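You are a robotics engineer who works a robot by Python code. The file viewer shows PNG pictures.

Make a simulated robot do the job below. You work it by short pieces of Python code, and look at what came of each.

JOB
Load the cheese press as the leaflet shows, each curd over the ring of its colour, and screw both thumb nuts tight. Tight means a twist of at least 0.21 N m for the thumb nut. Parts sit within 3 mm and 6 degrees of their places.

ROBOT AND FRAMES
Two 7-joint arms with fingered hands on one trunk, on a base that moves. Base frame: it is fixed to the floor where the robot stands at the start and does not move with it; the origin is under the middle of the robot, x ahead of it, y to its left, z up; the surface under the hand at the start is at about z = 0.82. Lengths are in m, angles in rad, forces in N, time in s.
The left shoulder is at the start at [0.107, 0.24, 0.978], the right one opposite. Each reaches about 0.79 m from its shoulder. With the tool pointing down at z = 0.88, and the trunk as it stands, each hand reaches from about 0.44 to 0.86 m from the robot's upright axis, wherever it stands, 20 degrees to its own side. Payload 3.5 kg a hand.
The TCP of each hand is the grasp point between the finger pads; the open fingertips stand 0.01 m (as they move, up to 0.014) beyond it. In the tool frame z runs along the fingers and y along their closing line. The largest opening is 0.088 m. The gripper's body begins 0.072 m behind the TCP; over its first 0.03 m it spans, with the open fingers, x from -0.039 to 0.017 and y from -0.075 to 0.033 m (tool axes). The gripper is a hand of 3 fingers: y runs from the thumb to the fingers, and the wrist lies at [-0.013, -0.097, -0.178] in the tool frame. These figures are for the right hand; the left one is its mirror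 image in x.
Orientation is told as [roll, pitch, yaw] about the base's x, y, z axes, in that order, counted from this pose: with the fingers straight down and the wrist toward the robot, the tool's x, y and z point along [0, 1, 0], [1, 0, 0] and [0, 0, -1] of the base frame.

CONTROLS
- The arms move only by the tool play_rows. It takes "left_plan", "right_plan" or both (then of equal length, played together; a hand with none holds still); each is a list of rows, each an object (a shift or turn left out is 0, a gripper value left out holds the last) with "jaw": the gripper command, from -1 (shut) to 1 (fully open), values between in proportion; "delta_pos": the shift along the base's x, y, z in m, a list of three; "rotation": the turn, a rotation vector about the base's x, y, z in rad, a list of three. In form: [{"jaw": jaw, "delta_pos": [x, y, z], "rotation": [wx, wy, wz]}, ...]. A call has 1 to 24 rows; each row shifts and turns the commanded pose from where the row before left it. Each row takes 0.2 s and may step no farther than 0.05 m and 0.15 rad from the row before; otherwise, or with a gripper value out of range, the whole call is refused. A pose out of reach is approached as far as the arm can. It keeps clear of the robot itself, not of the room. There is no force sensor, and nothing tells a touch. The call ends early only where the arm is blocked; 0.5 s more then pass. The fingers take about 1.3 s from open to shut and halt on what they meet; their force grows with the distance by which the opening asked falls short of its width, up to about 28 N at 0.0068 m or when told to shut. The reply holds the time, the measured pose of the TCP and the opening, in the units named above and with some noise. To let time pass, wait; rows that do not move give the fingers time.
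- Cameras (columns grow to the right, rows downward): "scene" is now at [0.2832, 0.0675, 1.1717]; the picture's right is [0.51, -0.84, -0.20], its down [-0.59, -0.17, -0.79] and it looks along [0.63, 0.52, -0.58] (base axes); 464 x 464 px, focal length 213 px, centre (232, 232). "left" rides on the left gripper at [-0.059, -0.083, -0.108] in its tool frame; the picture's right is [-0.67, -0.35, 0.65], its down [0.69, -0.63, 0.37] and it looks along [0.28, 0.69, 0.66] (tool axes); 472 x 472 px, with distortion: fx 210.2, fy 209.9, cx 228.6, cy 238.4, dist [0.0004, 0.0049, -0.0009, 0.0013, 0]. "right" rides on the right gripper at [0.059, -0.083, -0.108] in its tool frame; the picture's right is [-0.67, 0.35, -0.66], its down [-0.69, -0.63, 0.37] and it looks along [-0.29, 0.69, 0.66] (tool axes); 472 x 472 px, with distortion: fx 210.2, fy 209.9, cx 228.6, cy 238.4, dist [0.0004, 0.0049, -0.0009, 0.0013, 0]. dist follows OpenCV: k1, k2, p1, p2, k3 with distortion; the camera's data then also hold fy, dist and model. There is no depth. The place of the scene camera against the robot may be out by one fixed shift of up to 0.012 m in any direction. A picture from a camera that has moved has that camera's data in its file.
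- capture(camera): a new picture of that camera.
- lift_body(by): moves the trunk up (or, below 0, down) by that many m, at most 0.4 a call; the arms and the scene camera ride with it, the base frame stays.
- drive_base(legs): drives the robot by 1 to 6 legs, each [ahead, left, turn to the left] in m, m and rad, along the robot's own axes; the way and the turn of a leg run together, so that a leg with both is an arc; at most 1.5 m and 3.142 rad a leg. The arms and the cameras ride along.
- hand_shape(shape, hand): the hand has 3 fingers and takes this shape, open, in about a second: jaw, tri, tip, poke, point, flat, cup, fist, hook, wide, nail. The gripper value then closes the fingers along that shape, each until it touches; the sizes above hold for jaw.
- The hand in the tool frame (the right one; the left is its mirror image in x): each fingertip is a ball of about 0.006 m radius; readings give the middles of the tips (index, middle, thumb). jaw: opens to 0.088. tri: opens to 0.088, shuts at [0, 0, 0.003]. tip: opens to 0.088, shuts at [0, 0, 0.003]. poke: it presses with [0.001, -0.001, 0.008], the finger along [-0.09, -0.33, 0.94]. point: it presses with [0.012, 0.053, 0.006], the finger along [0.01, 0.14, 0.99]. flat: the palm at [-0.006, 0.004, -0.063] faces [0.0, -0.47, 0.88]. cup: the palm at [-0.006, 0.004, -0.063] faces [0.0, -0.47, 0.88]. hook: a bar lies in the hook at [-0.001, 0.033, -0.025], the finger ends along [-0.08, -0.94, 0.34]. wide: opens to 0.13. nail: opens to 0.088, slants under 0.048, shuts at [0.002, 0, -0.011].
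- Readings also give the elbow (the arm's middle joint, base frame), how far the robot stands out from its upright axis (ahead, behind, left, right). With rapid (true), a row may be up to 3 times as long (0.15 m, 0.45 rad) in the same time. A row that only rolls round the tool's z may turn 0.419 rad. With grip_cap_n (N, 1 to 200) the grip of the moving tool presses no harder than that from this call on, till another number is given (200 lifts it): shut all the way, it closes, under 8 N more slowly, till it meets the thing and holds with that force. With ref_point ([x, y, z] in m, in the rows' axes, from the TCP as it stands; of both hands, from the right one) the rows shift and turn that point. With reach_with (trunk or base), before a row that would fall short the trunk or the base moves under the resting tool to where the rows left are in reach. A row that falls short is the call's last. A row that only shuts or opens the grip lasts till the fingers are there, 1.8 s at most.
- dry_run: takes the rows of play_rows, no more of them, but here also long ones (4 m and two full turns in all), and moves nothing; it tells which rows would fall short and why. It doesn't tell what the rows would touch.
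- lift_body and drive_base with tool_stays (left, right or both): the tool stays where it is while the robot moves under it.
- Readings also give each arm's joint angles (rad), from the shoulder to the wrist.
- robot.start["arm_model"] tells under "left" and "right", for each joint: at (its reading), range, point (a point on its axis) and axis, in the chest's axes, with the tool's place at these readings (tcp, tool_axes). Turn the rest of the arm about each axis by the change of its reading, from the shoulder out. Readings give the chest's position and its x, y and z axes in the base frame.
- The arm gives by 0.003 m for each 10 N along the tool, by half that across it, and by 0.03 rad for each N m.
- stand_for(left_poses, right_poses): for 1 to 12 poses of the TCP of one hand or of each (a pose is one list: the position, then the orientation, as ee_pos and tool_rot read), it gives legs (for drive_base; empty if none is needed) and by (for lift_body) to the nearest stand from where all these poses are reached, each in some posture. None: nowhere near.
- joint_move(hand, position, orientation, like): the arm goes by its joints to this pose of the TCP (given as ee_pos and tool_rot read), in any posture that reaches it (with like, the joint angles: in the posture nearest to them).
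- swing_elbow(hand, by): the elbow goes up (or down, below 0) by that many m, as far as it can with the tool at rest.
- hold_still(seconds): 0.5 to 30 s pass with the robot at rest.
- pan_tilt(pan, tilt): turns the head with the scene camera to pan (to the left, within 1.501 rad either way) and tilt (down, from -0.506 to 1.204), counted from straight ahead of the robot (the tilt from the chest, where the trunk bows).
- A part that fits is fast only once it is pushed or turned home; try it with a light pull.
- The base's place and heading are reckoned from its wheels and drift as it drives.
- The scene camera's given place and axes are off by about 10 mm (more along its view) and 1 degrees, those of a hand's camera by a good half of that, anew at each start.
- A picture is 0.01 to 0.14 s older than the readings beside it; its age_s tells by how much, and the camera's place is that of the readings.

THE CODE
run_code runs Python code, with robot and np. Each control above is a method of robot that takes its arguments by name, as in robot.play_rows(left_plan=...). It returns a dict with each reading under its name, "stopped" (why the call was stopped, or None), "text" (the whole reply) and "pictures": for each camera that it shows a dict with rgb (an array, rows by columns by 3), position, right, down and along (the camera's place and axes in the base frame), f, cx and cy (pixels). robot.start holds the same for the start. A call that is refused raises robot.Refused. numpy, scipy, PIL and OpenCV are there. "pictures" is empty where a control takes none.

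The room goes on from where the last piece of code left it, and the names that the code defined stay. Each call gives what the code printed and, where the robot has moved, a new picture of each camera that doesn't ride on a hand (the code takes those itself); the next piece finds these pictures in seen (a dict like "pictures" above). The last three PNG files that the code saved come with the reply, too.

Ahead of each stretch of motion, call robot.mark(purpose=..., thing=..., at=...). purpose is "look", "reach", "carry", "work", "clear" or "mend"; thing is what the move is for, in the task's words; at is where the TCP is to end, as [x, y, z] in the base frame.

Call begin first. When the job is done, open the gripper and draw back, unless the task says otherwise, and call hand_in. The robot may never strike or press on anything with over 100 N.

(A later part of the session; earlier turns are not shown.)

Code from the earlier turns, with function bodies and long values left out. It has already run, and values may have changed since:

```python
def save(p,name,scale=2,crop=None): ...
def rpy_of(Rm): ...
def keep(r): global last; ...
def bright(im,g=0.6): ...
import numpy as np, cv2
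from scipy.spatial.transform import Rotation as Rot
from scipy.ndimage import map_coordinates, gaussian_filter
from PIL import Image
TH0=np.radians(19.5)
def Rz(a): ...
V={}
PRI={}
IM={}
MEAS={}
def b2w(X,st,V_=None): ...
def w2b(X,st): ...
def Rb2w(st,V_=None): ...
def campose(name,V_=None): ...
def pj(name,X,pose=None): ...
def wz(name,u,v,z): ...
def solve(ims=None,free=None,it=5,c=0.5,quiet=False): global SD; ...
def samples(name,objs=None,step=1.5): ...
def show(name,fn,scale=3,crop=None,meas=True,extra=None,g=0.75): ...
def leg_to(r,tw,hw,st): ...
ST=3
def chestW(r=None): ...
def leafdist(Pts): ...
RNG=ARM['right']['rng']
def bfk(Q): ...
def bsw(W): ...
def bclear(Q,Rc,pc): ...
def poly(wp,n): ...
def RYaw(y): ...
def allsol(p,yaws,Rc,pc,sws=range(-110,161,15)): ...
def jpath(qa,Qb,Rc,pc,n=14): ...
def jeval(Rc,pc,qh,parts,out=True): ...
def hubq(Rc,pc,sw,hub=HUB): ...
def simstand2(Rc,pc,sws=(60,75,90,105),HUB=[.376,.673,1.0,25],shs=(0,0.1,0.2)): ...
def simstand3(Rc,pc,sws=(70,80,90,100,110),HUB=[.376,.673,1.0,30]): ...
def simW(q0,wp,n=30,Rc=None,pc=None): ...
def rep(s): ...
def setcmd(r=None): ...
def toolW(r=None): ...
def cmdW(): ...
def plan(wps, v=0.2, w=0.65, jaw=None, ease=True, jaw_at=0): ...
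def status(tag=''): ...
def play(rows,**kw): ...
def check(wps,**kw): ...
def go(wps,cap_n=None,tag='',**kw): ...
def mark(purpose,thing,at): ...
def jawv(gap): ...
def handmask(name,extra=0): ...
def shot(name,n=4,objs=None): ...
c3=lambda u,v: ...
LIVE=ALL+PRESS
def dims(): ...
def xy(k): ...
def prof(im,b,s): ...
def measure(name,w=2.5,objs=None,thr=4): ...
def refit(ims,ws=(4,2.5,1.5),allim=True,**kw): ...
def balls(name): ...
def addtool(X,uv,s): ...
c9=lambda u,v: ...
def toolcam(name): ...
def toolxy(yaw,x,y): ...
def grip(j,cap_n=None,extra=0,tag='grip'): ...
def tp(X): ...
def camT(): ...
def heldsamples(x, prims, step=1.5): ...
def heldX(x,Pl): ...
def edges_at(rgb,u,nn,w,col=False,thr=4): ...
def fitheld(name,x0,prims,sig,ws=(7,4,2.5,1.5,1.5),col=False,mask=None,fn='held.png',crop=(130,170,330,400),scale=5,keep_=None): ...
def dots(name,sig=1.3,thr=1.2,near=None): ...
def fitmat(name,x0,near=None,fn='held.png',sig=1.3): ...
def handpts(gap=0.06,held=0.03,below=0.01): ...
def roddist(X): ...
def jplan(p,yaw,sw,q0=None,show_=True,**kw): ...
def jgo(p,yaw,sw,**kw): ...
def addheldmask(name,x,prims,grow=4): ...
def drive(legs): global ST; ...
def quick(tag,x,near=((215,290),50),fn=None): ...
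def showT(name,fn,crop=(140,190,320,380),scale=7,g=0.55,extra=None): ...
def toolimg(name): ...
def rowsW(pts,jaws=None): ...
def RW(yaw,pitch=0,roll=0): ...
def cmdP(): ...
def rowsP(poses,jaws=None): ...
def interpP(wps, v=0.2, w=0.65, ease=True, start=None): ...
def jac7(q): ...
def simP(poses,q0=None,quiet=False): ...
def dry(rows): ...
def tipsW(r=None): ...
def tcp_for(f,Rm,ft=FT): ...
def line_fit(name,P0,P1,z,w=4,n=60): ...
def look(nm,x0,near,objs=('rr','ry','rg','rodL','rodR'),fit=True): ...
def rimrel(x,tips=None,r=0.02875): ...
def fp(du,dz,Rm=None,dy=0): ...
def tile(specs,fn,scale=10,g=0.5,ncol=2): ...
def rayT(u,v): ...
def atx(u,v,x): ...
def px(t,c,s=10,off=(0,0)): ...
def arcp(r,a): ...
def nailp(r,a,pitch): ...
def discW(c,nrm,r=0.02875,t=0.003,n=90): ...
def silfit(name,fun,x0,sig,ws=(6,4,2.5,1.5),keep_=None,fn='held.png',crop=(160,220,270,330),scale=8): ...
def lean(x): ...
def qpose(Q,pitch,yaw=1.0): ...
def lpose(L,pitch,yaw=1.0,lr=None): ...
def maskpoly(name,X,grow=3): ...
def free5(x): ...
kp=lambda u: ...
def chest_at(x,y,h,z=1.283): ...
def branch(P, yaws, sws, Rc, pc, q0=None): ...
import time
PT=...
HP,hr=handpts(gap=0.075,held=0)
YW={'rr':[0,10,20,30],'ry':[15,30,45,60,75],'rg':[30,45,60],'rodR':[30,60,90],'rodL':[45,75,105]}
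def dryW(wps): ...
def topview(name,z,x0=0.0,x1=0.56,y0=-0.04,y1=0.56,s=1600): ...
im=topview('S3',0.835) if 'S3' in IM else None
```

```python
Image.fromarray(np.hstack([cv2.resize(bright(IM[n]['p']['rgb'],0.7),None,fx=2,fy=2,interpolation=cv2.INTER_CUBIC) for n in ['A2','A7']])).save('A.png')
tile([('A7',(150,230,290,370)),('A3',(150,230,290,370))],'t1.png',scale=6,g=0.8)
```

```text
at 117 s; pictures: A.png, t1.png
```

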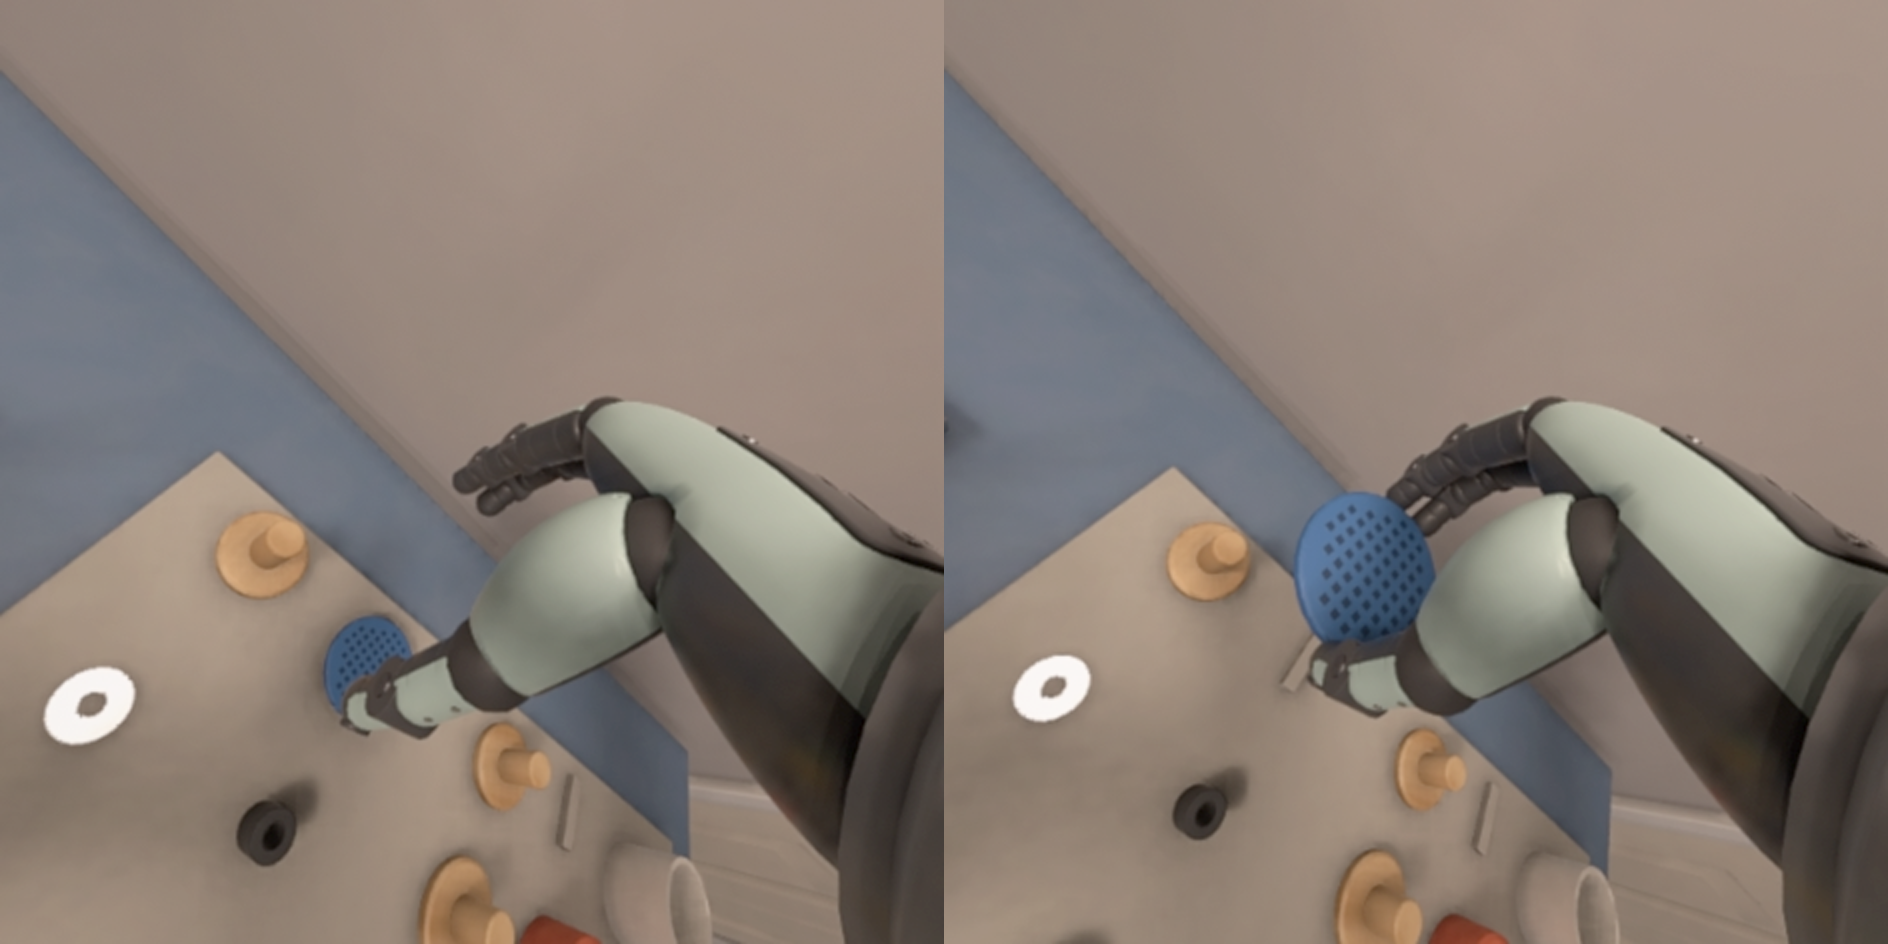

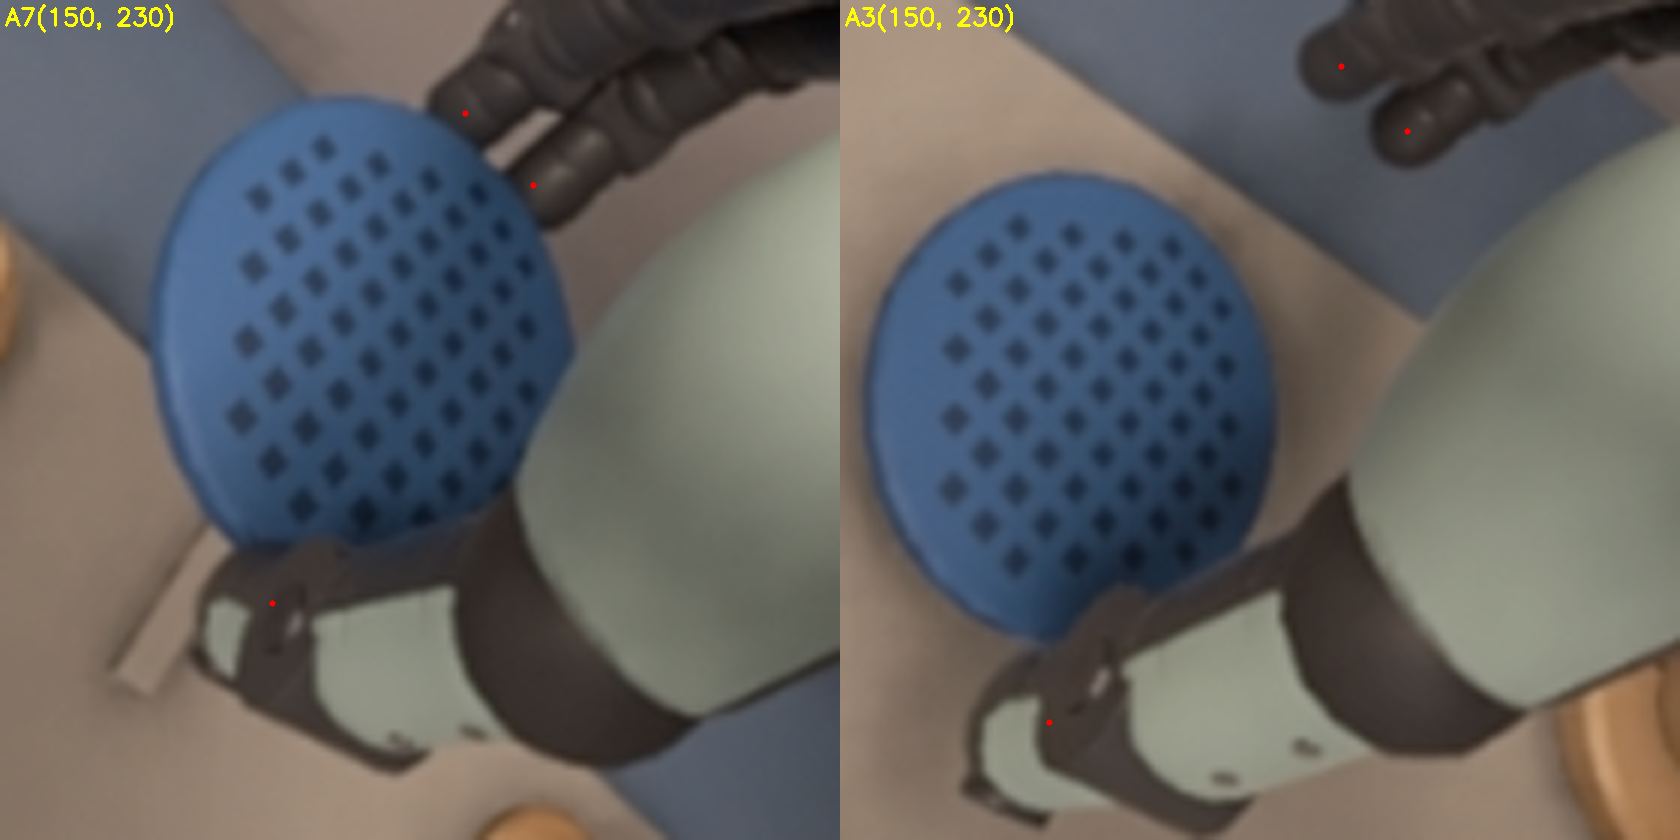

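```python
lib8='''
def obst(skip=()):
    H=dict(mat=(0.029,0.841),m=(0.029,0.8775),c=(0.0243,0.867),f=(0.0243,0.869),sp=(0.01,0.849),w=(0.0144,0.8312),n=(0.014,0.843)); O=[]
    for k in ONB:
        if k in skip: continue
        if k=='bar': O+=[(0.272,y,0.022,0.8415) for y in np.arange(0.05,0.34,0.02)]; continue
        t=k.rstrip('0123456789') if k[0]!='c' else 'c'
        if t=='f': O+=[(*xy(k),0.0243,0.8375),(*xy(k),0.01,0.869)]
        else: O.append((*xy(k),*H[t]))
    O+=[(*xy(k),0.004,0.9766) for k in ['rodR','rodL'] if k not in skip]
    O+=[(*xy(k),0.029,STACK[k]) for k in STACK if k not in skip and STACK[k]>0.85]
    return np.array(O)
def obdist(X,O):
    return np.hypot(np.maximum(0,np.linalg.norm(X[...,None,:2]-O[:,:2],axis=-1)-O[:,2]),np.maximum(0,X[...,None,2]-O[:,3])).min(-1)
def jevalN(Qa,Qb,Rc,pc,O,HPr,n=16):
    f=np.linspace(0,1,n)[None,:,None]; Q=(Qa[:,None]*(1-f)+Qb[:,None]*f).reshape(-1,7); c,W=bclear(Q,Rc,pc); t,Rr,_,_=bfk(Q); P=t@Rc.T+pc; Rw=Rc@Rr
    X=P[:,None]+np.einsum('nij,kj->nki',Rw,HPr[0]); d=(obdist(X,O)-HPr[1]).min(1); c=np.minimum(c,(leafdist(X.reshape(-1,3)).reshape(len(Q),-1)-HPr[1]).min(1))
    tl=np.degrees(np.arccos(np.clip(-Rw[:,2,2],-1,1))); P=P.reshape(len(Qa),n,3); L=np.linalg.norm(np.diff(P,axis=1),axis=2).sum(1)
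    r=lambda a:a.reshape(len(Qa),n)
    return r(c).min(1),r(d).min(1),r(tl).max(1),L,np.abs(Qa-Qb).max(1),P
'''
open('lib8.py','w').write(lib8); exec(lib8)
ONB=['mat1','mat2','m1','m2','m3','cg','cy','cr','f1','f2','f3','sp1','sp2','w1','w2','n1','n2','bar']; STACK={'rr':0.849,'ry':0.849,'rg':0.849}
PAIRS=[('mat1','rg'),('mat2','rr'),('m1','ry'),('m2','rr'),('m3','rg'),('cg','rg'),('cy','ry'),('cr','rr'),('f3','rr')]
t0=time.time()
for stand in [(-0.24,0.50,88),(-0.24,0.42,88),(-0.27,0.45,88),(-0.27,0.45,80),(-0.29,0.45,75),(-0.27,0.38,85),(-0.30,0.40,80)]:
    Rc,pc=chest_at(*stand); out=[]
    PL={}
    for k in ['rr','ry','rg']:
        G,Q,ok,c,mg,j,W=branch([np.r_[xy(k),1.0]],YW[k],[45,60,75,90],Rc,pc); G2,Q2,ok2,c2,mg2,_,_=branch([np.r_[xy(k),0.855]],YW[k],[45,60,75,90],Rc,pc)
        m=ok&ok2&(mg>0.2)&(mg2>0.2)&(c2>0.025); PL[k]=(Q[m],c2[m])
    for a,b in PAIRS:
        G,Q,ok,c,mg,j,W=branch([np.r_[xy(a),0.95]],[-30,0,30,60,90],[105,120,135,150],Rc,pc); _,_,ok2,c2,mg2,_,_=branch([np.r_[xy(a),0.845]],[-30,0,30,60,90],[105,120,135,150],Rc,pc)
        mg=np.minimum(mg,mg2); m=ok&ok2&(mg>0.1)&(c2>0.02); Qa=Q[m]; Qb,cb=PL[b]
        if not len(Qa) or not len(Qb): out.append(a+' --'); continue
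        I,J=np.meshgrid(np.arange(len(Qa)),np.arange(len(Qb)),indexing='ij'); I=I.ravel(); J=J.ravel()
        lf,od,tl,L,dq,P=jevalN(Qa[I],Qb[J],Rc,pc,obst([a]),handpts(),10); s=np.min([lf/0.05,cb[J]/0.05,od/0.02,mg[m][I]/0.3,1+0*lf],0)-tl/200; i=s.argmax()
        out.append('%s %.0f/%.0f/%.0f m%.2f t%.0f'%(a,lf[i]*1e3,cb[J][i]*1e3,od[i]*1e3,mg[m][I][i],tl[i]))
    print(stand,' | '.join(out))
print(time.time()-t0)
```

```text
(-0.24, 0.5, 88) mat1 -- | mat2 46/31/28 m0.23 t4 | m1 67/81/9 m0.12 t9 | m2 46/31/23 m0.23 t27 | m3 50/54/23 m0.31 t9 | cg -17/54/23 m0.14 t14 | cy 67/81/26 m0.18 t5 | cr 46/31/28 m0.35 t3 | f3 46/31/20 m0.22 t1
(-0.24, 0.42, 88) mat1 -- | mat2 43/51/27 m0.23 t9 | m1 -- | m2 43/51/10 m0.11 t31 | m3 50/62/23 m0.35 t7 | cg -- | cy 24/74/60 m0.18 t12 | cr 46/44/28 m0.51 t4 | f3 46/44/28 m0.59 t3
(-0.27, 0.45, 88) mat1 -- | mat2 43/40/27 m0.34 t8 | m1 61/56/13 m0.13 t14 | m2 43/40/27 m0.17 t17 | m3 50/48/20 m0.30 t10 | cg -17/31/23 m0.14 t18 | cy 46/45/38 m0.24 t11 | cr 43/40/27 m0.34 t2 | f3 43/40/25 m0.25 t2
(-0.27, 0.45, 80) mat1 -- | mat2 43/45/27 m0.35 t11 | m1 28/56/30 m0.19 t20 | m2 43/45/16 m0.21 t19 | m3 42/41/19 m0.52 t14 | cg -35/41/23 m0.12 t22 | cy 13/56/79 m0.30 t16 | cr 43/45/27 m0.40 t4 | f3 43/45/27 m0.48 t3
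(-0.29, 0.45, 75) mat1 -26/27/23 m0.10 t46 | mat2 36/34/26 m0.42 t15 | m1 25/39/79 m0.17 t30 | m2 41/34/27 m0.21 t21 | m3 -22/27/15 m0.59 t22 | cg -42/27/23 m0.22 t33 | cy -1/39/34 m0.14 t15 | cr 36/37/27 m0.60 t7 | f3 44/37/27 m0.37 t7
(-0.27, 0.38, 85) mat1 -- | mat2 43/41/25 m0.23 t16 | m1 -- | m2 10/34/11 m0.14 t35 | m3 -6/27/9 m0.49 t18 | cg -28/30/23 m0.13 t34 | cy -10/54/45 m0.25 t16 | cr 43/43/27 m0.56 t8 | f3 43/45/27 m0.63 t4
(-0.3, 0.4, 80) mat1 -- | mat2 39/30/17 m0.35 t16 | m1 6/28/75 m0.10 t34 | m2 43/30/27 m0.14 t23 | m3 -- | cg -- | cy -5/28/26 m0.14 t16 | cr 43/32/27 m0.59 t9 | f3 40/34/27 m0.52 t4
16.71388030052185
at 117 s; pictures: none, as the robot has not moved
```

```python
lib9='''
def standW(r=None):
    r=r or last; x,y,h=r['robot x, y, heading']; p=b2w([x,y,0],ST); return np.array([p[0],p[1],np.degrees(h+V[f'st{ST}_2']-TH0)])
def twist(a,b):
    d=Rz(-np.radians(a[2]))[:2,:2]@(np.array(b[:2])-a[:2]); th=np.radians(b[2]-a[2])
    if abs(th)<1e-6: return np.r_[d,0]
    Vm=np.array([[np.sin(th),-(1-np.cos(th))],[1-np.cos(th),np.sin(th)]])/th; return np.r_[np.linalg.solve(Vm,d),th]
def arcat(a,tw,f):
    th=tw[2]*f; Vm=np.eye(2) if abs(th)<1e-6 else np.array([[np.sin(th),-(1-np.cos(th))],[1-np.cos(th),np.sin(th)]])/th
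    return np.r_[a[:2]+Rz(np.radians(a[2]))[:2,:2]@Vm@(tw[:2]*f),a[2]+np.degrees(th)]
def chest_from(a,b,ch):
    Rr=Rz(np.radians(b[2]-a[2])); return Rr@ch[0],Rr@(ch[1]-[a[0],a[1],0])+[b[0],b[1],0]
def clearQ(Q,ch,HPr=None,skip=()):
    Rc,pc=ch; HPr=HPr or handpts(); c,W=bclear(Q,Rc,pc); t,Rr,_,_=bfk(Q); P=t@Rc.T+pc; X=P[:,None]+np.einsum('nij,kj->nki',Rc@Rr,HPr[0])
    return np.minimum(c,(leafdist(X.reshape(-1,3)).reshape(len(Q),-1)-HPr[1]).min(1)),(obdist(X,obst(skip))-HPr[1]).min(1),P,np.degrees(bsw(W))
def simdrive(q,a,b,ch,HPr=None,skip=()):
    tw=twist(a,b); out=[]
    for f in np.linspace(0,1,15):
        s=arcat(a,tw,f); c,d,P,_=clearQ(np.array(q)[None],chest_from(a,s,ch),HPr,skip); h=np.radians(s[2]); out.append([c[0],d[0],s[0]+0.23*abs(np.cos(h))+0.21*abs(np.sin(h)),*P[0]])
    o=np.array(out); print('drive',tw.round(3),'leaf %.3f obj %.3f corner %.3f end tcp'%(o[:,0].min(),o[:,1].min(),o[:,2].max()),o[-1,3:].round(3)); return chest_from(a,b,ch)
def fkW(q,ch):
    t,Rr,_,_=bfk(np.array(q)[None]); return ch[0]@t[0]+ch[1],ch[0]@Rr[0]
def simR(wps,q0=None,ch=None,HPr=None,skip=(),tag='rows',**kw):
    ch=ch or chestW(); Rc,pc=ch; q=np.array(last['right_joint angles'] if q0 is None else q0,float); Qs=[]
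    for p,Rm in interpP(wps,v=0.08,w=0.3,ease=False,start=fkW(q,ch)):
        for k in range(4):
            t,Rr,J=jac7(q); e=np.r_[(p-pc)@Rc-t,Rot.from_matrix(Rc.T@Rm@Rr.T).as_rotvec()]; Ji=J.T@np.linalg.inv(J@J.T+1e-5*np.eye(6)); dq=Ji@e
            g=np.maximum(0,RNG[:,0]+0.25-q-dq)-np.maximum(0,q+dq-RNG[:,1]+0.25)
            if np.abs(g).max()>0:
                nv=np.linalg.svd(J)[2][-1]; a=np.abs(g)>0; dq=dq+nv*np.clip((g@nv)/((nv[a]**2).sum()+0.003),-0.06,0.06)
            q=q+dq
        Qs.append(q.copy())
    Qs=np.array(Qs); c,d,P,sw=clearQ(Qs,ch,HPr,skip); mg=np.minimum(Qs-RNG[:,0],RNG[:,1]-Qs)
    print(tag,'leaf %.3f obj %.3f (end %.3f) margin %.2f j%d sw %.0f>%.0f'%(c.min(),d.min(),d[-1],mg.min(),mg.min(0).argmin()+1,sw[0],sw[-1]),Qs[-1].round(2)); return Qs[-1]
def W4(x,y,z,yaw,pitch=0,roll=0,v=None): return (np.array([x,y,z]),RW(yaw,pitch,roll))+((v,) if v else ())
'''
open('lib9.py','w').write(lib9); exec(lib9)
S0=standW(); print(S0, leg_to(last,(-0.38,0.47),np.radians(45),ST), twist(S0,[-0.38,0.47,45]))
HO=handpts(0.07,0); HM=handpts(0.055,0.029,0.004)
for F in [(-0.38,0.47,45),(-0.42,0.48,45),(-0.44,0.45,55),(-0.42,0.52,35)]:
    print('F',F); F=np.array(F,float); PS=np.array([-0.25,0.5,88.])
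    q1=simR([W4(0.40,0.77,0.96,20,10),W4(0.37,0.80,1.02,35)],HPr=HO)
    ch=simdrive(q1,S0,F,chestW(),HO)
    q2=simR([W4(*xy('mat1'),0.9,0),W4(*xy('mat1'),0.842,0)],q1,ch,HO,['mat1'])
    up=b2w([0,0,0],0)
    tgt=np.r_[xy('rg'),1.01]; Rr=Rz(np.radians(F[2]-PS[2])); tF=Rr@(tgt-[PS[0],PS[1],0])+[F[0],F[1],0]
    q3=simR([W4(*xy('mat1'),0.9,0),W4(*tF,45+F[2]-PS[2])],q2,ch,HM,['mat1'])
    ch2=simdrive(q3,F,PS,ch,HM,['mat1'])
    q4=simR([W4(*xy('rg'),0.9,45),W4(*xy('rg'),0.86,45,0,25)],q3,ch2,HM)
```

```text
[-0.2367  0.6258 87.914 ] [-0.2048435986595561, 0.07073875004513472, -0.7489903932021715] [-0.2048  0.0707 -0.749 ]
F (-0.38, 0.47, 45)
rows leaf 0.051 obj 0.075 (end 0.075) margin 0.25 j1 sw 63>96 [-0.9   1.04  0.71  2.15  1.12 -1.36  1.39]
drive [-0.205  0.071 -0.749] leaf 0.039 obj 0.041 corner -0.005 end tcp [0.183 0.184 1.02 ]
rows leaf 0.113 obj 0.015 (end 0.015) margin 0.23 j4 sw 96>108 [-0.29  0.91 -0.33  2.08  0.47 -1.5   1.9 ]
rows leaf 0.117 obj 0.026 (end 0.137) margin 0.27 j4 sw 108>92 [-0.25  1.37  0.13  1.73  1.18 -1.23  1.32]
drive [ 0.081 -0.11   0.75 ] leaf 0.047 obj 0.026 corner -0.024 end tcp [0.37  0.841 1.01 ]
rows leaf 0.032 obj 0.019 (end 0.022) margin 0.80 j4 sw 93>92 [-0.19  1.09 -0.09  1.3   1.36 -0.47  0.68]
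F (-0.42, 0.48, 45)
rows leaf 0.051 obj 0.075 (end 0.075) margin 0.25 j1 sw 63>96 [-0.9   1.04  0.71  2.15  1.12 -1.36  1.39]
drive [-0.212  0.112 -0.749] leaf 0.025 obj 0.036 corner -0.015 end tcp [0.143 0.194 1.02 ]
rows leaf 0.113 obj 0.015 (end 0.015) margin 0.28 j1 sw 96>112 [-0.28  0.84 -0.19  1.97  0.5  -1.41  1.69]
rows leaf 0.117 obj 0.026 (end 0.147) margin 0.38 j4 sw 112>102 [-0.22  1.25  0.21  1.73  1.16 -1.35  1.25]
drive [ 0.088 -0.151  0.75 ] leaf 0.040 obj 0.023 corner -0.032 end tcp [0.37  0.841 1.01 ]
rows leaf 0.029 obj 0.019 (end 0.022) margin 0.80 j4 sw 103>103 [-0.2   0.98  0.06  1.3   1.33 -0.59  0.63]
F (-0.44, 0.45, 55)
rows leaf 0.051 obj 0.075 (end 0.075) margin 0.25 j1 sw 63>96 [-0.9   1.04  0.71  2.15  1.12 -1.36  1.39]
drive [-0.235  0.139 -0.574] leaf 0.012 obj 0.034 corner -0.018 end tcp [0.164 0.266 1.02 ]
rows leaf 0.113 obj 0.015 (end 0.015) margin 0.28 j1 sw 96>109 [-0.43  0.83 -0.05  1.98  0.5  -1.4   1.75]
rows leaf 0.096 obj 0.026 (end 0.134) margin 0.37 j4 sw 109>104 [-0.21  1.23  0.22  1.73  1.16 -1.37  1.25]
drive [ 0.109 -0.167  0.576] leaf 0.013 obj 0.024 corner -0.032 end tcp [0.37  0.841 1.01 ]
rows leaf 0.027 obj 0.019 (end 0.022) margin 0.80 j4 sw 104>104 [-0.2   0.97  0.07  1.3   1.33 -0.6   0.62]
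F (-0.42, 0.52, 35)
rows leaf 0.051 obj 0.075 (end 0.075) margin 0.25 j1 sw 63>96 [-0.9   1.04  0.71  2.15  1.12 -1.36  1.39]
drive [-0.187  0.114 -0.924] leaf 0.031 obj 0.035 corner -0.009 end tcp [0.085 0.141 1.02 ]
rows leaf 0.113 obj 0.015 (end 0.015) margin 0.28 j1 sw 96>114 [-0.12  0.85 -0.28  1.89  0.53 -1.34  1.55]
rows leaf 0.117 obj 0.026 (end 0.129) margin 0.47 j4 sw 114>101 [-0.22  1.26  0.2   1.73  1.17 -1.34  1.26]
drive [ 0.066 -0.165  0.925] leaf 0.047 obj 0.022 corner -0.029 end tcp [0.37  0.841 1.01 ]
rows leaf 0.031 obj 0.019 (end 0.022) margin 0.80 j4 sw 101>101 [-0.2   1.    0.04  1.3   1.34 -0.57  0.63]
at 117 s; pictures: none, as the robot has not moved
```

```python
F=np.array([-0.40,0.49,40.])
for tg in [(0.41,0.78,1.005,15),(0.43,0.82,1.005,15),(0.43,0.82,1.005,35),(0.45,0.80,1.005,25),(0.42,0.86,1.005,25)]:
    print(tg); q1=simR([W4(*tg)],HPr=HO)
    ch=simdrive(q1,S0,F,chestW(),HO)
    q2=simR([W4(0.14,0.33,0.94,0),W4(*xy('mat1'),0.88,0),W4(*xy('mat1'),0.842,0)],q1,ch,HO,['mat1'])
PS=np.array([-0.25,0.5,88.]); chP=chest_from(S0,PS,chestW())
for k,yw in [('rg',45),('rr',15),('ry',45)]:
  for sw in [55,65,75,85]:
    G,Q,ok,c,mg,j,W=branch([np.r_[xy(k),1.005]],[yw],[sw],*chP); print(k,sw,Q[0].round(2),mg.round(2))
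    ch=simdrive(Q[0],PS,F,chP,HM); simR([W4(*xy(k),0.86,yw)],Q[0],chP,HM)
```

```text
(0.41, 0.78, 1.005, 15)
rows leaf 0.084 obj 0.078 (end 0.119) margin 0.25 j1 sw 62>91 [-0.9   1.12  0.64  2.04  1.09 -1.47  1.77]
drive [-0.199  0.09  -0.836] leaf 0.064 obj 0.021 corner -0.006 end tcp [0.148 0.113 1.005]
rows leaf 0.113 obj 0.015 (end 0.015) margin 0.27 j1 sw 91>109 [-0.19  0.91 -0.35  1.99  0.5  -1.42  1.77]
(0.43, 0.82, 1.005, 15)
rows leaf 0.103 obj 0.075 (end 0.082) margin 0.25 j1 sw 62>79 [-0.9   1.37  0.53  1.89  1.13 -1.31  1.86]
drive [-0.199  0.09  -0.836] leaf 0.086 obj 0.021 corner -0.006 end tcp [0.191 0.125 1.005]
rows leaf 0.113 obj 0.015 (end 0.015) margin 0.26 j1 sw 78>101 [-0.13  1.02 -0.46  1.99  0.52 -1.41  1.9 ]
(0.43, 0.82, 1.005, 35)
rows leaf 0.096 obj 0.076 (end 0.096) margin 0.25 j1 sw 63>85 [-0.9   1.23  0.61  1.87  1.14 -1.09  1.29]
drive [-0.199  0.09  -0.836] leaf 0.076 obj 0.028 corner -0.006 end tcp [0.191 0.125 1.005]
rows leaf 0.113 obj 0.015 (end 0.015) margin 0.27 j1 sw 85>108 [-0.19  0.92 -0.36  1.99  0.51 -1.42  1.78]
(0.45, 0.8, 1.005, 25)
rows leaf 0.117 obj 0.077 (end 0.114) margin 0.25 j1 sw 63>86 [-0.9   1.22  0.63  1.84  1.12 -1.18  1.45]
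drive [-0.199  0.09  -0.836] leaf 0.096 obj 0.031 corner -0.006 end tcp [0.19  0.097 1.005]
rows leaf 0.113 obj 0.015 (end 0.015) margin 0.26 j1 sw 86>108 [-0.18  0.93 -0.36  1.99  0.51 -1.42  1.79]
(0.42, 0.86, 1.005, 25)
rows leaf 0.088 obj 0.051 (end 0.051) margin 0.25 j1 sw 63>71 [-0.89  1.52  0.45  1.85  1.12 -1.12  1.77]
drive [-0.199  0.09  -0.836] leaf 0.078 obj 0.025 corner -0.006 end tcp [0.214 0.16  1.005]
rows leaf 0.113 obj 0.015 (end 0.015) margin 0.28 j1 sw 71>97 [-0.11  1.06 -0.51  1.99  0.53 -1.4   1.95]
rg 55 [ 0.47  1.85 -1.07  1.77  1.12 -0.72  1.62] [0.72]
drive [-0.077  0.134 -0.838] leaf 0.044 obj 0.020 corner -0.026 end tcp [0.269 0.257 1.005]
rows leaf 0.032 obj 0.019 (end 0.019) margin 0.75 j2 sw 54>56 [ 0.36  1.48 -1.1   1.47  0.71 -0.63  1.8 ]
rg 65 [-0.15  1.73 -0.32  1.73  1.17 -0.86  1.52] [0.78]
drive [-0.077  0.134 -0.838] leaf 0.044 obj 0.020 corner -0.026 end tcp [0.269 0.257 1.005]
rows leaf 0.032 obj 0.019 (end 0.019) margin 0.80 j4 sw 66>80 [ 0.    1.28 -0.47  1.45  0.81 -0.82  1.44]
rg 75 [-0.25  1.61 -0.1   1.73  1.18 -0.99  1.44] [0.79]
drive [-0.077  0.134 -0.838] leaf 0.044 obj 0.020 corner -0.026 end tcp [0.269 0.257 1.005]
rows leaf 0.032 obj 0.019 (end 0.019) margin 0.80 j4 sw 76>87 [-0.05  1.2  -0.33  1.45  0.82 -0.87  1.35]
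rg 85 [-0.26  1.48  0.03  1.73  1.18 -1.11  1.37] [0.79]
drive [-0.077  0.134 -0.838] leaf 0.044 obj 0.020 corner -0.026 end tcp [0.269 0.257 1.005]
rows leaf 0.032 obj 0.019 (end 0.019) margin 0.80 j4 sw 85>93 [-0.08  1.13 -0.22  1.45  0.81 -0.92  1.27]
rr 55 [-1.55  1.6   0.83  2.06  1.   -1.08  2.23] [-0.4]
drive [-0.077  0.134 -0.838] leaf 0.045 obj 0.018 corner -0.026 end tcp [0.145 0.14  1.005]
rows leaf 0.032 obj 0.011 (end 0.011) margin -0.21 j1 sw 56>76 [-0.63  1.2  -0.02  1.81  0.68 -1.18  2.07]
rr 65 [-1.28  1.49  0.68  2.07  1.04 -1.21  2.12] [-0.13]
drive [-0.077  0.134 -0.838] leaf 0.045 obj 0.018 corner -0.026 end tcp [0.145 0.14  1.005]
rows leaf 0.030 obj 0.011 (end 0.011) margin 0.05 j1 sw 70>81 [-0.62  1.14  0.04  1.81  0.68 -1.21  2.01]
rr 75 [-1.1   1.36  0.61  2.08  1.07 -1.33  2.03] [0.05]
drive [-0.077  0.134 -0.838] leaf 0.045 obj 0.018 corner -0.026 end tcp [0.145 0.14  1.005]
rows leaf 0.028 obj 0.011 (end 0.011) margin 0.22 j1 sw 82>84 [-0.62  1.09  0.07  1.81  0.68 -1.23  1.96]
rr 85 [-0.96  1.24  0.59  2.09  1.09 -1.46  1.94] [0.2]
drive [-0.077  0.134 -0.838] leaf 0.045 obj 0.018 corner -0.026 end tcp [0.145 0.14  1.005]
rows leaf 0.026 obj 0.011 (end 0.011) margin 0.25 j1 sw 85>87 [-0.62  1.06  0.1   1.81  0.67 -1.24  1.92]
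ry 55 [-1.37  1.72  0.7   1.87  0.97 -0.67  1.63] [-0.22]
drive [-0.077  0.134 -0.838] leaf 0.041 obj 0.018 corner -0.026 end tcp [0.206 0.199 1.005]
rows leaf 0.034 obj 0.069 (end 0.069) margin -0.02 j1 sw 54>67 [-0.37  1.38 -0.3   1.64  0.64 -0.7   1.61]
ry 65 [-1.06  1.6   0.52  1.89  1.05 -0.8   1.5 ] [0.09]
drive [-0.077  0.134 -0.838] leaf 0.041 obj 0.018 corner -0.026 end tcp [0.206 0.199 1.005]
rows leaf 0.034 obj 0.069 (end 0.069) margin 0.25 j1 sw 68>76 [-0.41  1.27 -0.16  1.64  0.7  -0.76  1.45]
ry 75 [-0.89  1.48  0.47  1.9   1.1  -0.93  1.39] [0.26]
drive [-0.077  0.134 -0.838] leaf 0.041 obj 0.018 corner -0.026 end tcp [0.206 0.199 1.005]
rows leaf 0.034 obj 0.069 (end 0.069) margin 0.31 j1 sw 73>80 [-0.42  1.22 -0.1   1.64  0.72 -0.79  1.38]
ry 85 [-0.76  1.35  0.46  1.91  1.13 -1.07  1.3 ] [0.39]
drive [-0.077  0.134 -0.838] leaf 0.041 obj 0.018 corner -0.026 end tcp [0.206 0.199 1.005]
rows leaf 0.034 obj 0.069 (end 0.069) margin 0.42 j1 sw 83>90 [-0.43  1.1   0.02  1.64  0.76 -0.86  1.24]
at 117 s; pictures: none, as the robot has not moved
```

```python
G,Q,ok,c,mg,j,W=branch([np.r_[xy('rg'),0.86]],[45],[60,70,80,90,100],*chP); print(c)
X=np.r_[xy('rg'),0.86]+HM[0]@RW(45).T; print(leafdist(X).round(3))
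print(leafdist(np.array([[0.37,0.84,0.86],[0.37,0.84,0.96],[0.3,0.84,1.0],[0.195,0.7,1.2],[0.195,0.4,1.0]])))
print(W[0].round(3))
import dis; print([ (i.opname,i.argrepr) for i in dis.get_instructions(leafdist) if i.opname in('LOAD_CONST','LOAD_FAST','STORE_FAST','LOAD_ATTR','BINARY_OP','LOAD_METHOD')])
```

```text
[0.0596 0.0577 0.0531 0.044  0.0278]
[0.283 0.292 0.245 0.275 0.287 0.259 0.271 0.224 0.204 0.23  0.195 0.125 0.249 0.266 0.284 0.291 0.284 0.266 0.249 0.241 0.266]
[0.264  0.214  0.1334 0.115  0.1607]
[[-0.075  0.507  1.282]
 [-0.007  0.51   1.283]
 [ 0.082  0.517  1.274]
 [ 0.288  0.554  1.233]
 [ 0.315  0.621  1.17 ]
 [ 0.311  0.764  1.038]
 [ 0.334  0.787  0.994]]
[('LOAD_ATTR', 'array + NULL|self'), ('LOAD_CONST', '0.045'), ('LOAD_CONST', '0.825'), ('STORE_FAST', 'a'), ('LOAD_ATTR', 'array + NULL|self'), ('LOAD_CONST', '0.195'), ('LOAD_CONST', '1.085'), ('LOAD_FAST', 'a'), ('BINARY_OP', '-'), ('STORE_FAST', 'v'), ('LOAD_FAST', 'Pts'), ('LOAD_CONST', 'None'), ('LOAD_CONST', 'None'), ('LOAD_CONST', '0'), ('LOAD_CONST', '2'), ('STORE_FAST', 'Q'), ('LOAD_ATTR', 'clip + NULL|self'), ('BINARY_OP', '-'), ('LOAD_FAST', 'v'), ('BINARY_OP', '@'), ('BINARY_OP', '@'), ('BINARY_OP', '/'), ('LOAD_CONST', '0'), ('LOAD_CONST', '1'), ('STORE_FAST', 't'), ('LOAD_ATTR', 'linalg'), ('LOAD_ATTR', 'norm + NULL|self'), ('BINARY_OP', '-'), ('LOAD_FAST', 't'), ('LOAD_CONST', 'None'), ('LOAD_CONST', 'None'), ('LOAD_CONST', 'None'), ('LOAD_FAST', 'v'), ('BINARY_OP', '*'), ('BINARY_OP', '-'), ('LOAD_CONST', '1'), ('LOAD_CONST', "('axis',)"), ('STORE_FAST', 'dd'), ('LOAD_ATTR', 'maximum + NULL|self'), ('LOAD_CONST', '0'), ('LOAD_ATTR', 'maximum + NULL|self'), ('LOAD_CONST', '0.555'), ('LOAD_FAST', 'Pts'), ('LOAD_CONST', 'None'), ('LOAD_CONST', 'None'), ('LOAD_CONST', '1'), ('BINARY_OP',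 '-'), ('LOAD_FAST', 'Pts'), ('LOAD_CONST', 'None'), ('LOAD_CONST', 'None'), ('LOAD_CONST', '1'), ('LOAD_CONST', '0.98'), ('BINARY_OP', '-'), ('STORE_FAST', 'dl'), ('LOAD_ATTR', 'hypot + NULL|self')]
at 117 s; pictures: none, as the robot has not moved
```

```python
mark('reach','blue mat',np.r_[xy('mat1'),0.842])
keep(robot.hand_shape(shape='jaw',hand='right'))
ps=interpP([W4(0.426,0.82,1.005,15)],v=0.16); play(rowsP(ps,[jawv(0.070)]*len(ps)),grip_cap_n=10); status()
q1=np.array(last['right_joint angles']); ch=simdrive(q1,standW(),F,chestW(),HO)
c,d,P_,_=clearQ(q1[None],chestW(),HO); assert c[0]>0.04
drive([[float(a) for a in twist(standW(),F)]]); print(ST,standW(),last['time_s']); status()
shot('F1'); show('F1','F1.png',2,meas=False)
```

```text
t 119.7 tcp [0.4265 0.8212 1.0075] yaw 15.3 err mm [0.5 1.2 2.5] mrad [ 1.  1. -6.] gap 0.0717 q [-0.88  1.34  0.55  1.9   1.13 -1.34  1.84] sw 81 clr 0.102 
drive [-0.199  0.09  -0.836] leaf 0.085 obj 0.023 corner -0.006 end tcp [0.189 0.127 1.008]
robot [-0.4034  0.4878] 41.1 
drove t 122.8 tcp [0.1939 0.1344 1.0083] yaw -31.5 err mm [ 2.1 -3.1  3.3] mrad [-6. -6. -5.] gap 0.0717 q [-0.88  1.34  0.54  1.9   1.12 -1.35  1.84] sw 81 clr 0.294 
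5 [-0.4034  0.4878 41.1033] 122.8
 t 122.8 tcp [0.1939 0.1344 1.0083] yaw -31.5 err mm [ 2.1 -3.1  3.3] mrad [-6. -6. -5.] gap 0.0717 q [-0.88  1.34  0.54  1.9   1.12 -1.35  1.84] sw 81 clr 0.294
at 123 s; pictures: scene, F1.png
```

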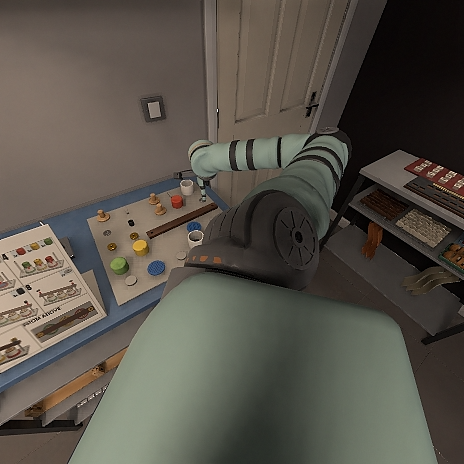

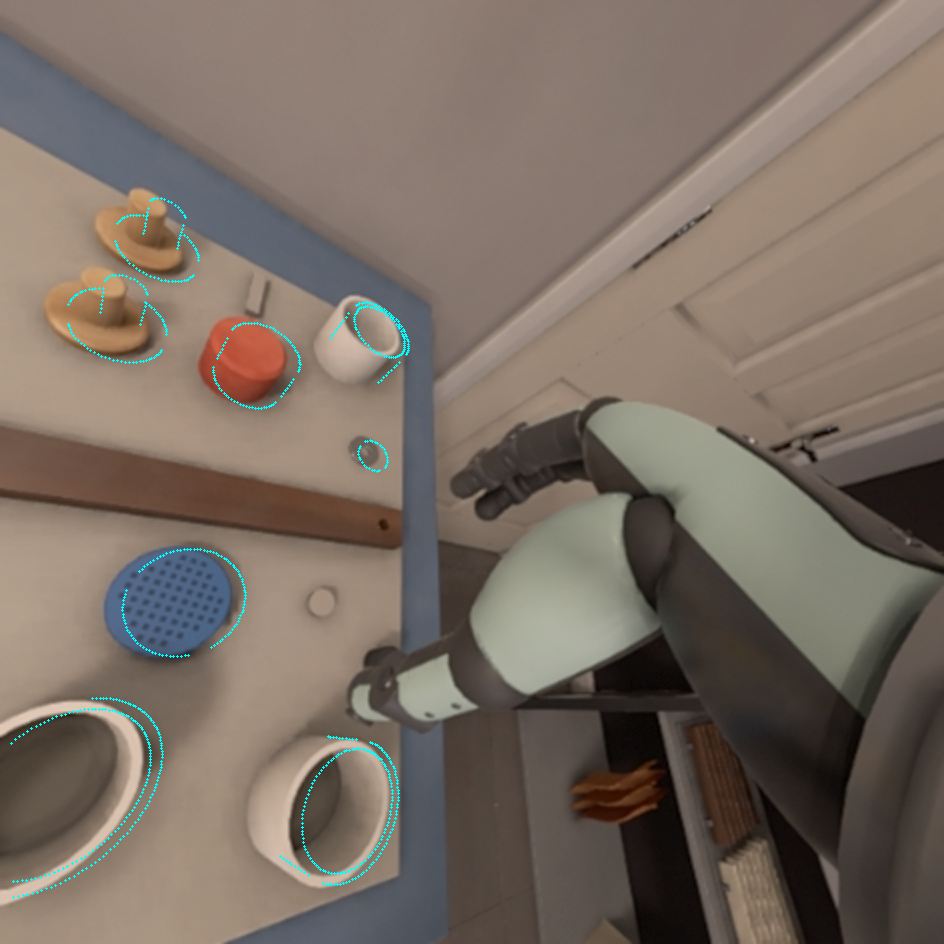

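```python
lib10='''
def coarse(name,rng=0.016,objs=None):
    I=IM[name]; st=I['st']; im=gaussian_filter(I['p']['rgb'].astype(float),(1.2,1.2,0)); gy,gx=np.gradient(im,axis=(0,1)); S=samples(name,objs,step=3)
    X=np.vstack([sum(V[a]*b for a,b in zip(s['names'],s['B'])) for s in S]); N=np.vstack([s['n'] for s in S]); pose=campose(name); best=[]
    for dx in np.arange(-rng,rng+1e-6,0.0015):
        for dy in np.arange(-rng,rng+1e-6,0.0015):
            u=np.clip(pj(name,X-[dx,dy,0],pose).round().astype(int),0,im.shape[0]-1); g=np.linalg.norm(gx[u[:,1],u[:,0]]*N[:,:1]+gy[u[:,1],u[:,0]]*N[:,1:],axis=1); best.append((np.sqrt(g).mean(),dx,dy))
    s,dx,dy=max(best); V[f'st{st}_0']+=dx; V[f'st{st}_1']+=dy; print('coarse',round(dx*1000,1),round(dy*1000,1),round(s,2))
def fitall(names,ws=(4,2.5,1.5)):
    for w in ws:
        for n in names: measure(n,w)
        solve(it=2,c=max(0.4,w/4),quiet=True)
    print({n:(sum(len(b['n']) for b in MEAS[n]),round(float(np.median(np.abs(np.concatenate([b['r'] for b in MEAS[n]])))),2)) for n in names if MEAS.get(n)})
def fitim(n,ws=(4,2.5,1.5),stand=False,also=()):
    st=IM[n]['st']; fr=lambda a:a.startswith('i'+n+'_') or (stand and a.startswith(f'st{st}_')) or a in also
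    for w in ws: measure(n,w); solve(ims=[n],free=fr,it=3,c=max(0.4,w/4),quiet=w!=ws[-1])
'''
open('lib10.py','w').write(lib10); exec(lib10)
for n in ['D2','D4','D5','D7','E2','E3','E4','E6','E7','E9','E11','E13','E16','E17','E18']: MEAS.pop(n,None)
print(PRI['st5_0'],PRI['st5_2'],V['st5_0'],V['st4_0'])
coarse('F1'); fitim('F1',(6,4),True); t0=time.time(); fitall(['F1']); print(time.time()-t0,standW()); show('F1','F1.png',2)
for k in LIVE: print(k,xy(k),end=' ')
```

```text
(0.005805323864828435, 0.03) (0.021727760738514103, 0.03) 0.005805323864828435 0.005805323864828435
coarse 0.5 -7.0 4.58
{'F1': (846, 0.14)}
{'F1': (839, 0.11)}
1.8490893840789795 [-0.3996  0.4871 40.4561]
mat1 [0.1116 0.3785] mat2 [0.2068 0.1792] m1 [0.1308 0.2106] m2 [0.1032 0.0933] m3 [0.4351 0.0866] cg [0.1797 0.4758] cy [0.2134 0.3908] cr [0.3716 0.1706] f1 [0.4636 0.4595] f2 [0.374  0.2501] f3 [0.4516 0.2459] sp1 [0.3655 0.3774] sp2 [0.172 0.046] w1 [0.3725 0.4703] w2 [0.3407 0.0628] n1 [0.2862 0.4747] n2 [0.2926 0.3914] rr [0.3745 0.6703] ry [0.3726 0.7555] rg [0.3705 0.841 ] rodR [0.3758 0.6155] rodL [0.3688 0.8959]
at 123 s; pictures: F1.png
```

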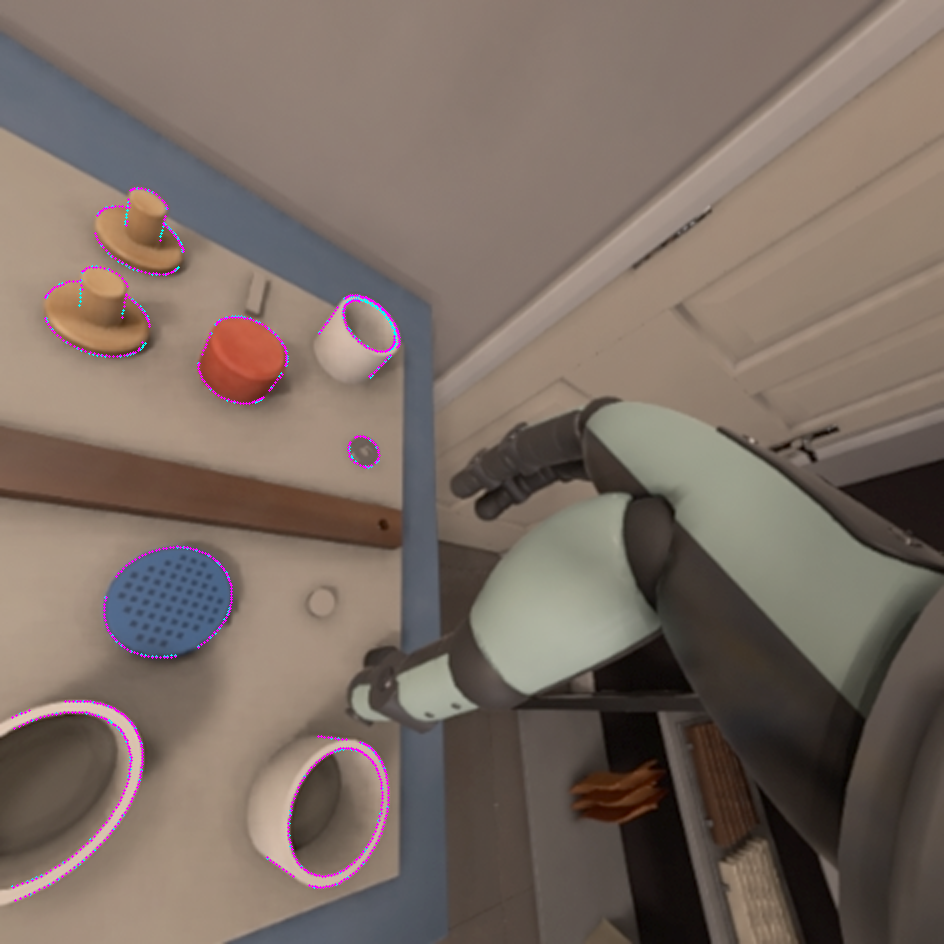

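```python
save(IM['F1']['p'],'t1.png',7,(0,200,215,340))
E1=line_fit('F1',[0.289,0.06],[0.289,0.27],V['bar_z1'],w=6); print('far',np.polyfit(E1[:,1]-0.18,E1[:,0],1),len(E1))
E2=line_fit('F1',[0.254,0.06],[0.254,0.25],0.829,w=6); print('near bottom',np.polyfit(E2[:,1]-0.18,E2[:,0],1),len(E2))
print(wz('F1',191.5,262,V['bar_z1']), {k:round(V[k],4) for k in V if k.startswith('h1') or k.startswith('h2')})
pt,Rt=toolimg('F1'); print(pt,campose('F1')[0])
x0=np.r_[(np.r_[xy('mat2'),0.839]-pt)@Rt,0,0]; x=fitmat('F1',x0,near=((84,301),30)); print(pt+Rt@x[:3])
```

```text
far [-0.0202  0.287 ] 58
near bottom [-0.0198  0.2546] 60
[0.2731 0.0483 0.8415] {'h1_x': np.float64(0.2689), 'h1_y': np.float64(0.3285), 'h2_x': np.float64(0.2741), 'h2_y': np.float64(0.0486)}
[0.1918 0.1281 1.0081] [0.1587 0.2166 1.1188]
mat mm [ 52.01 -14.94 169.1 ] tilt deg [0.2 0.8] n 57 res 0.06 miss 0
[0.2071 0.1792 0.8388]
at 123 s; pictures: t1.png, held.png
```

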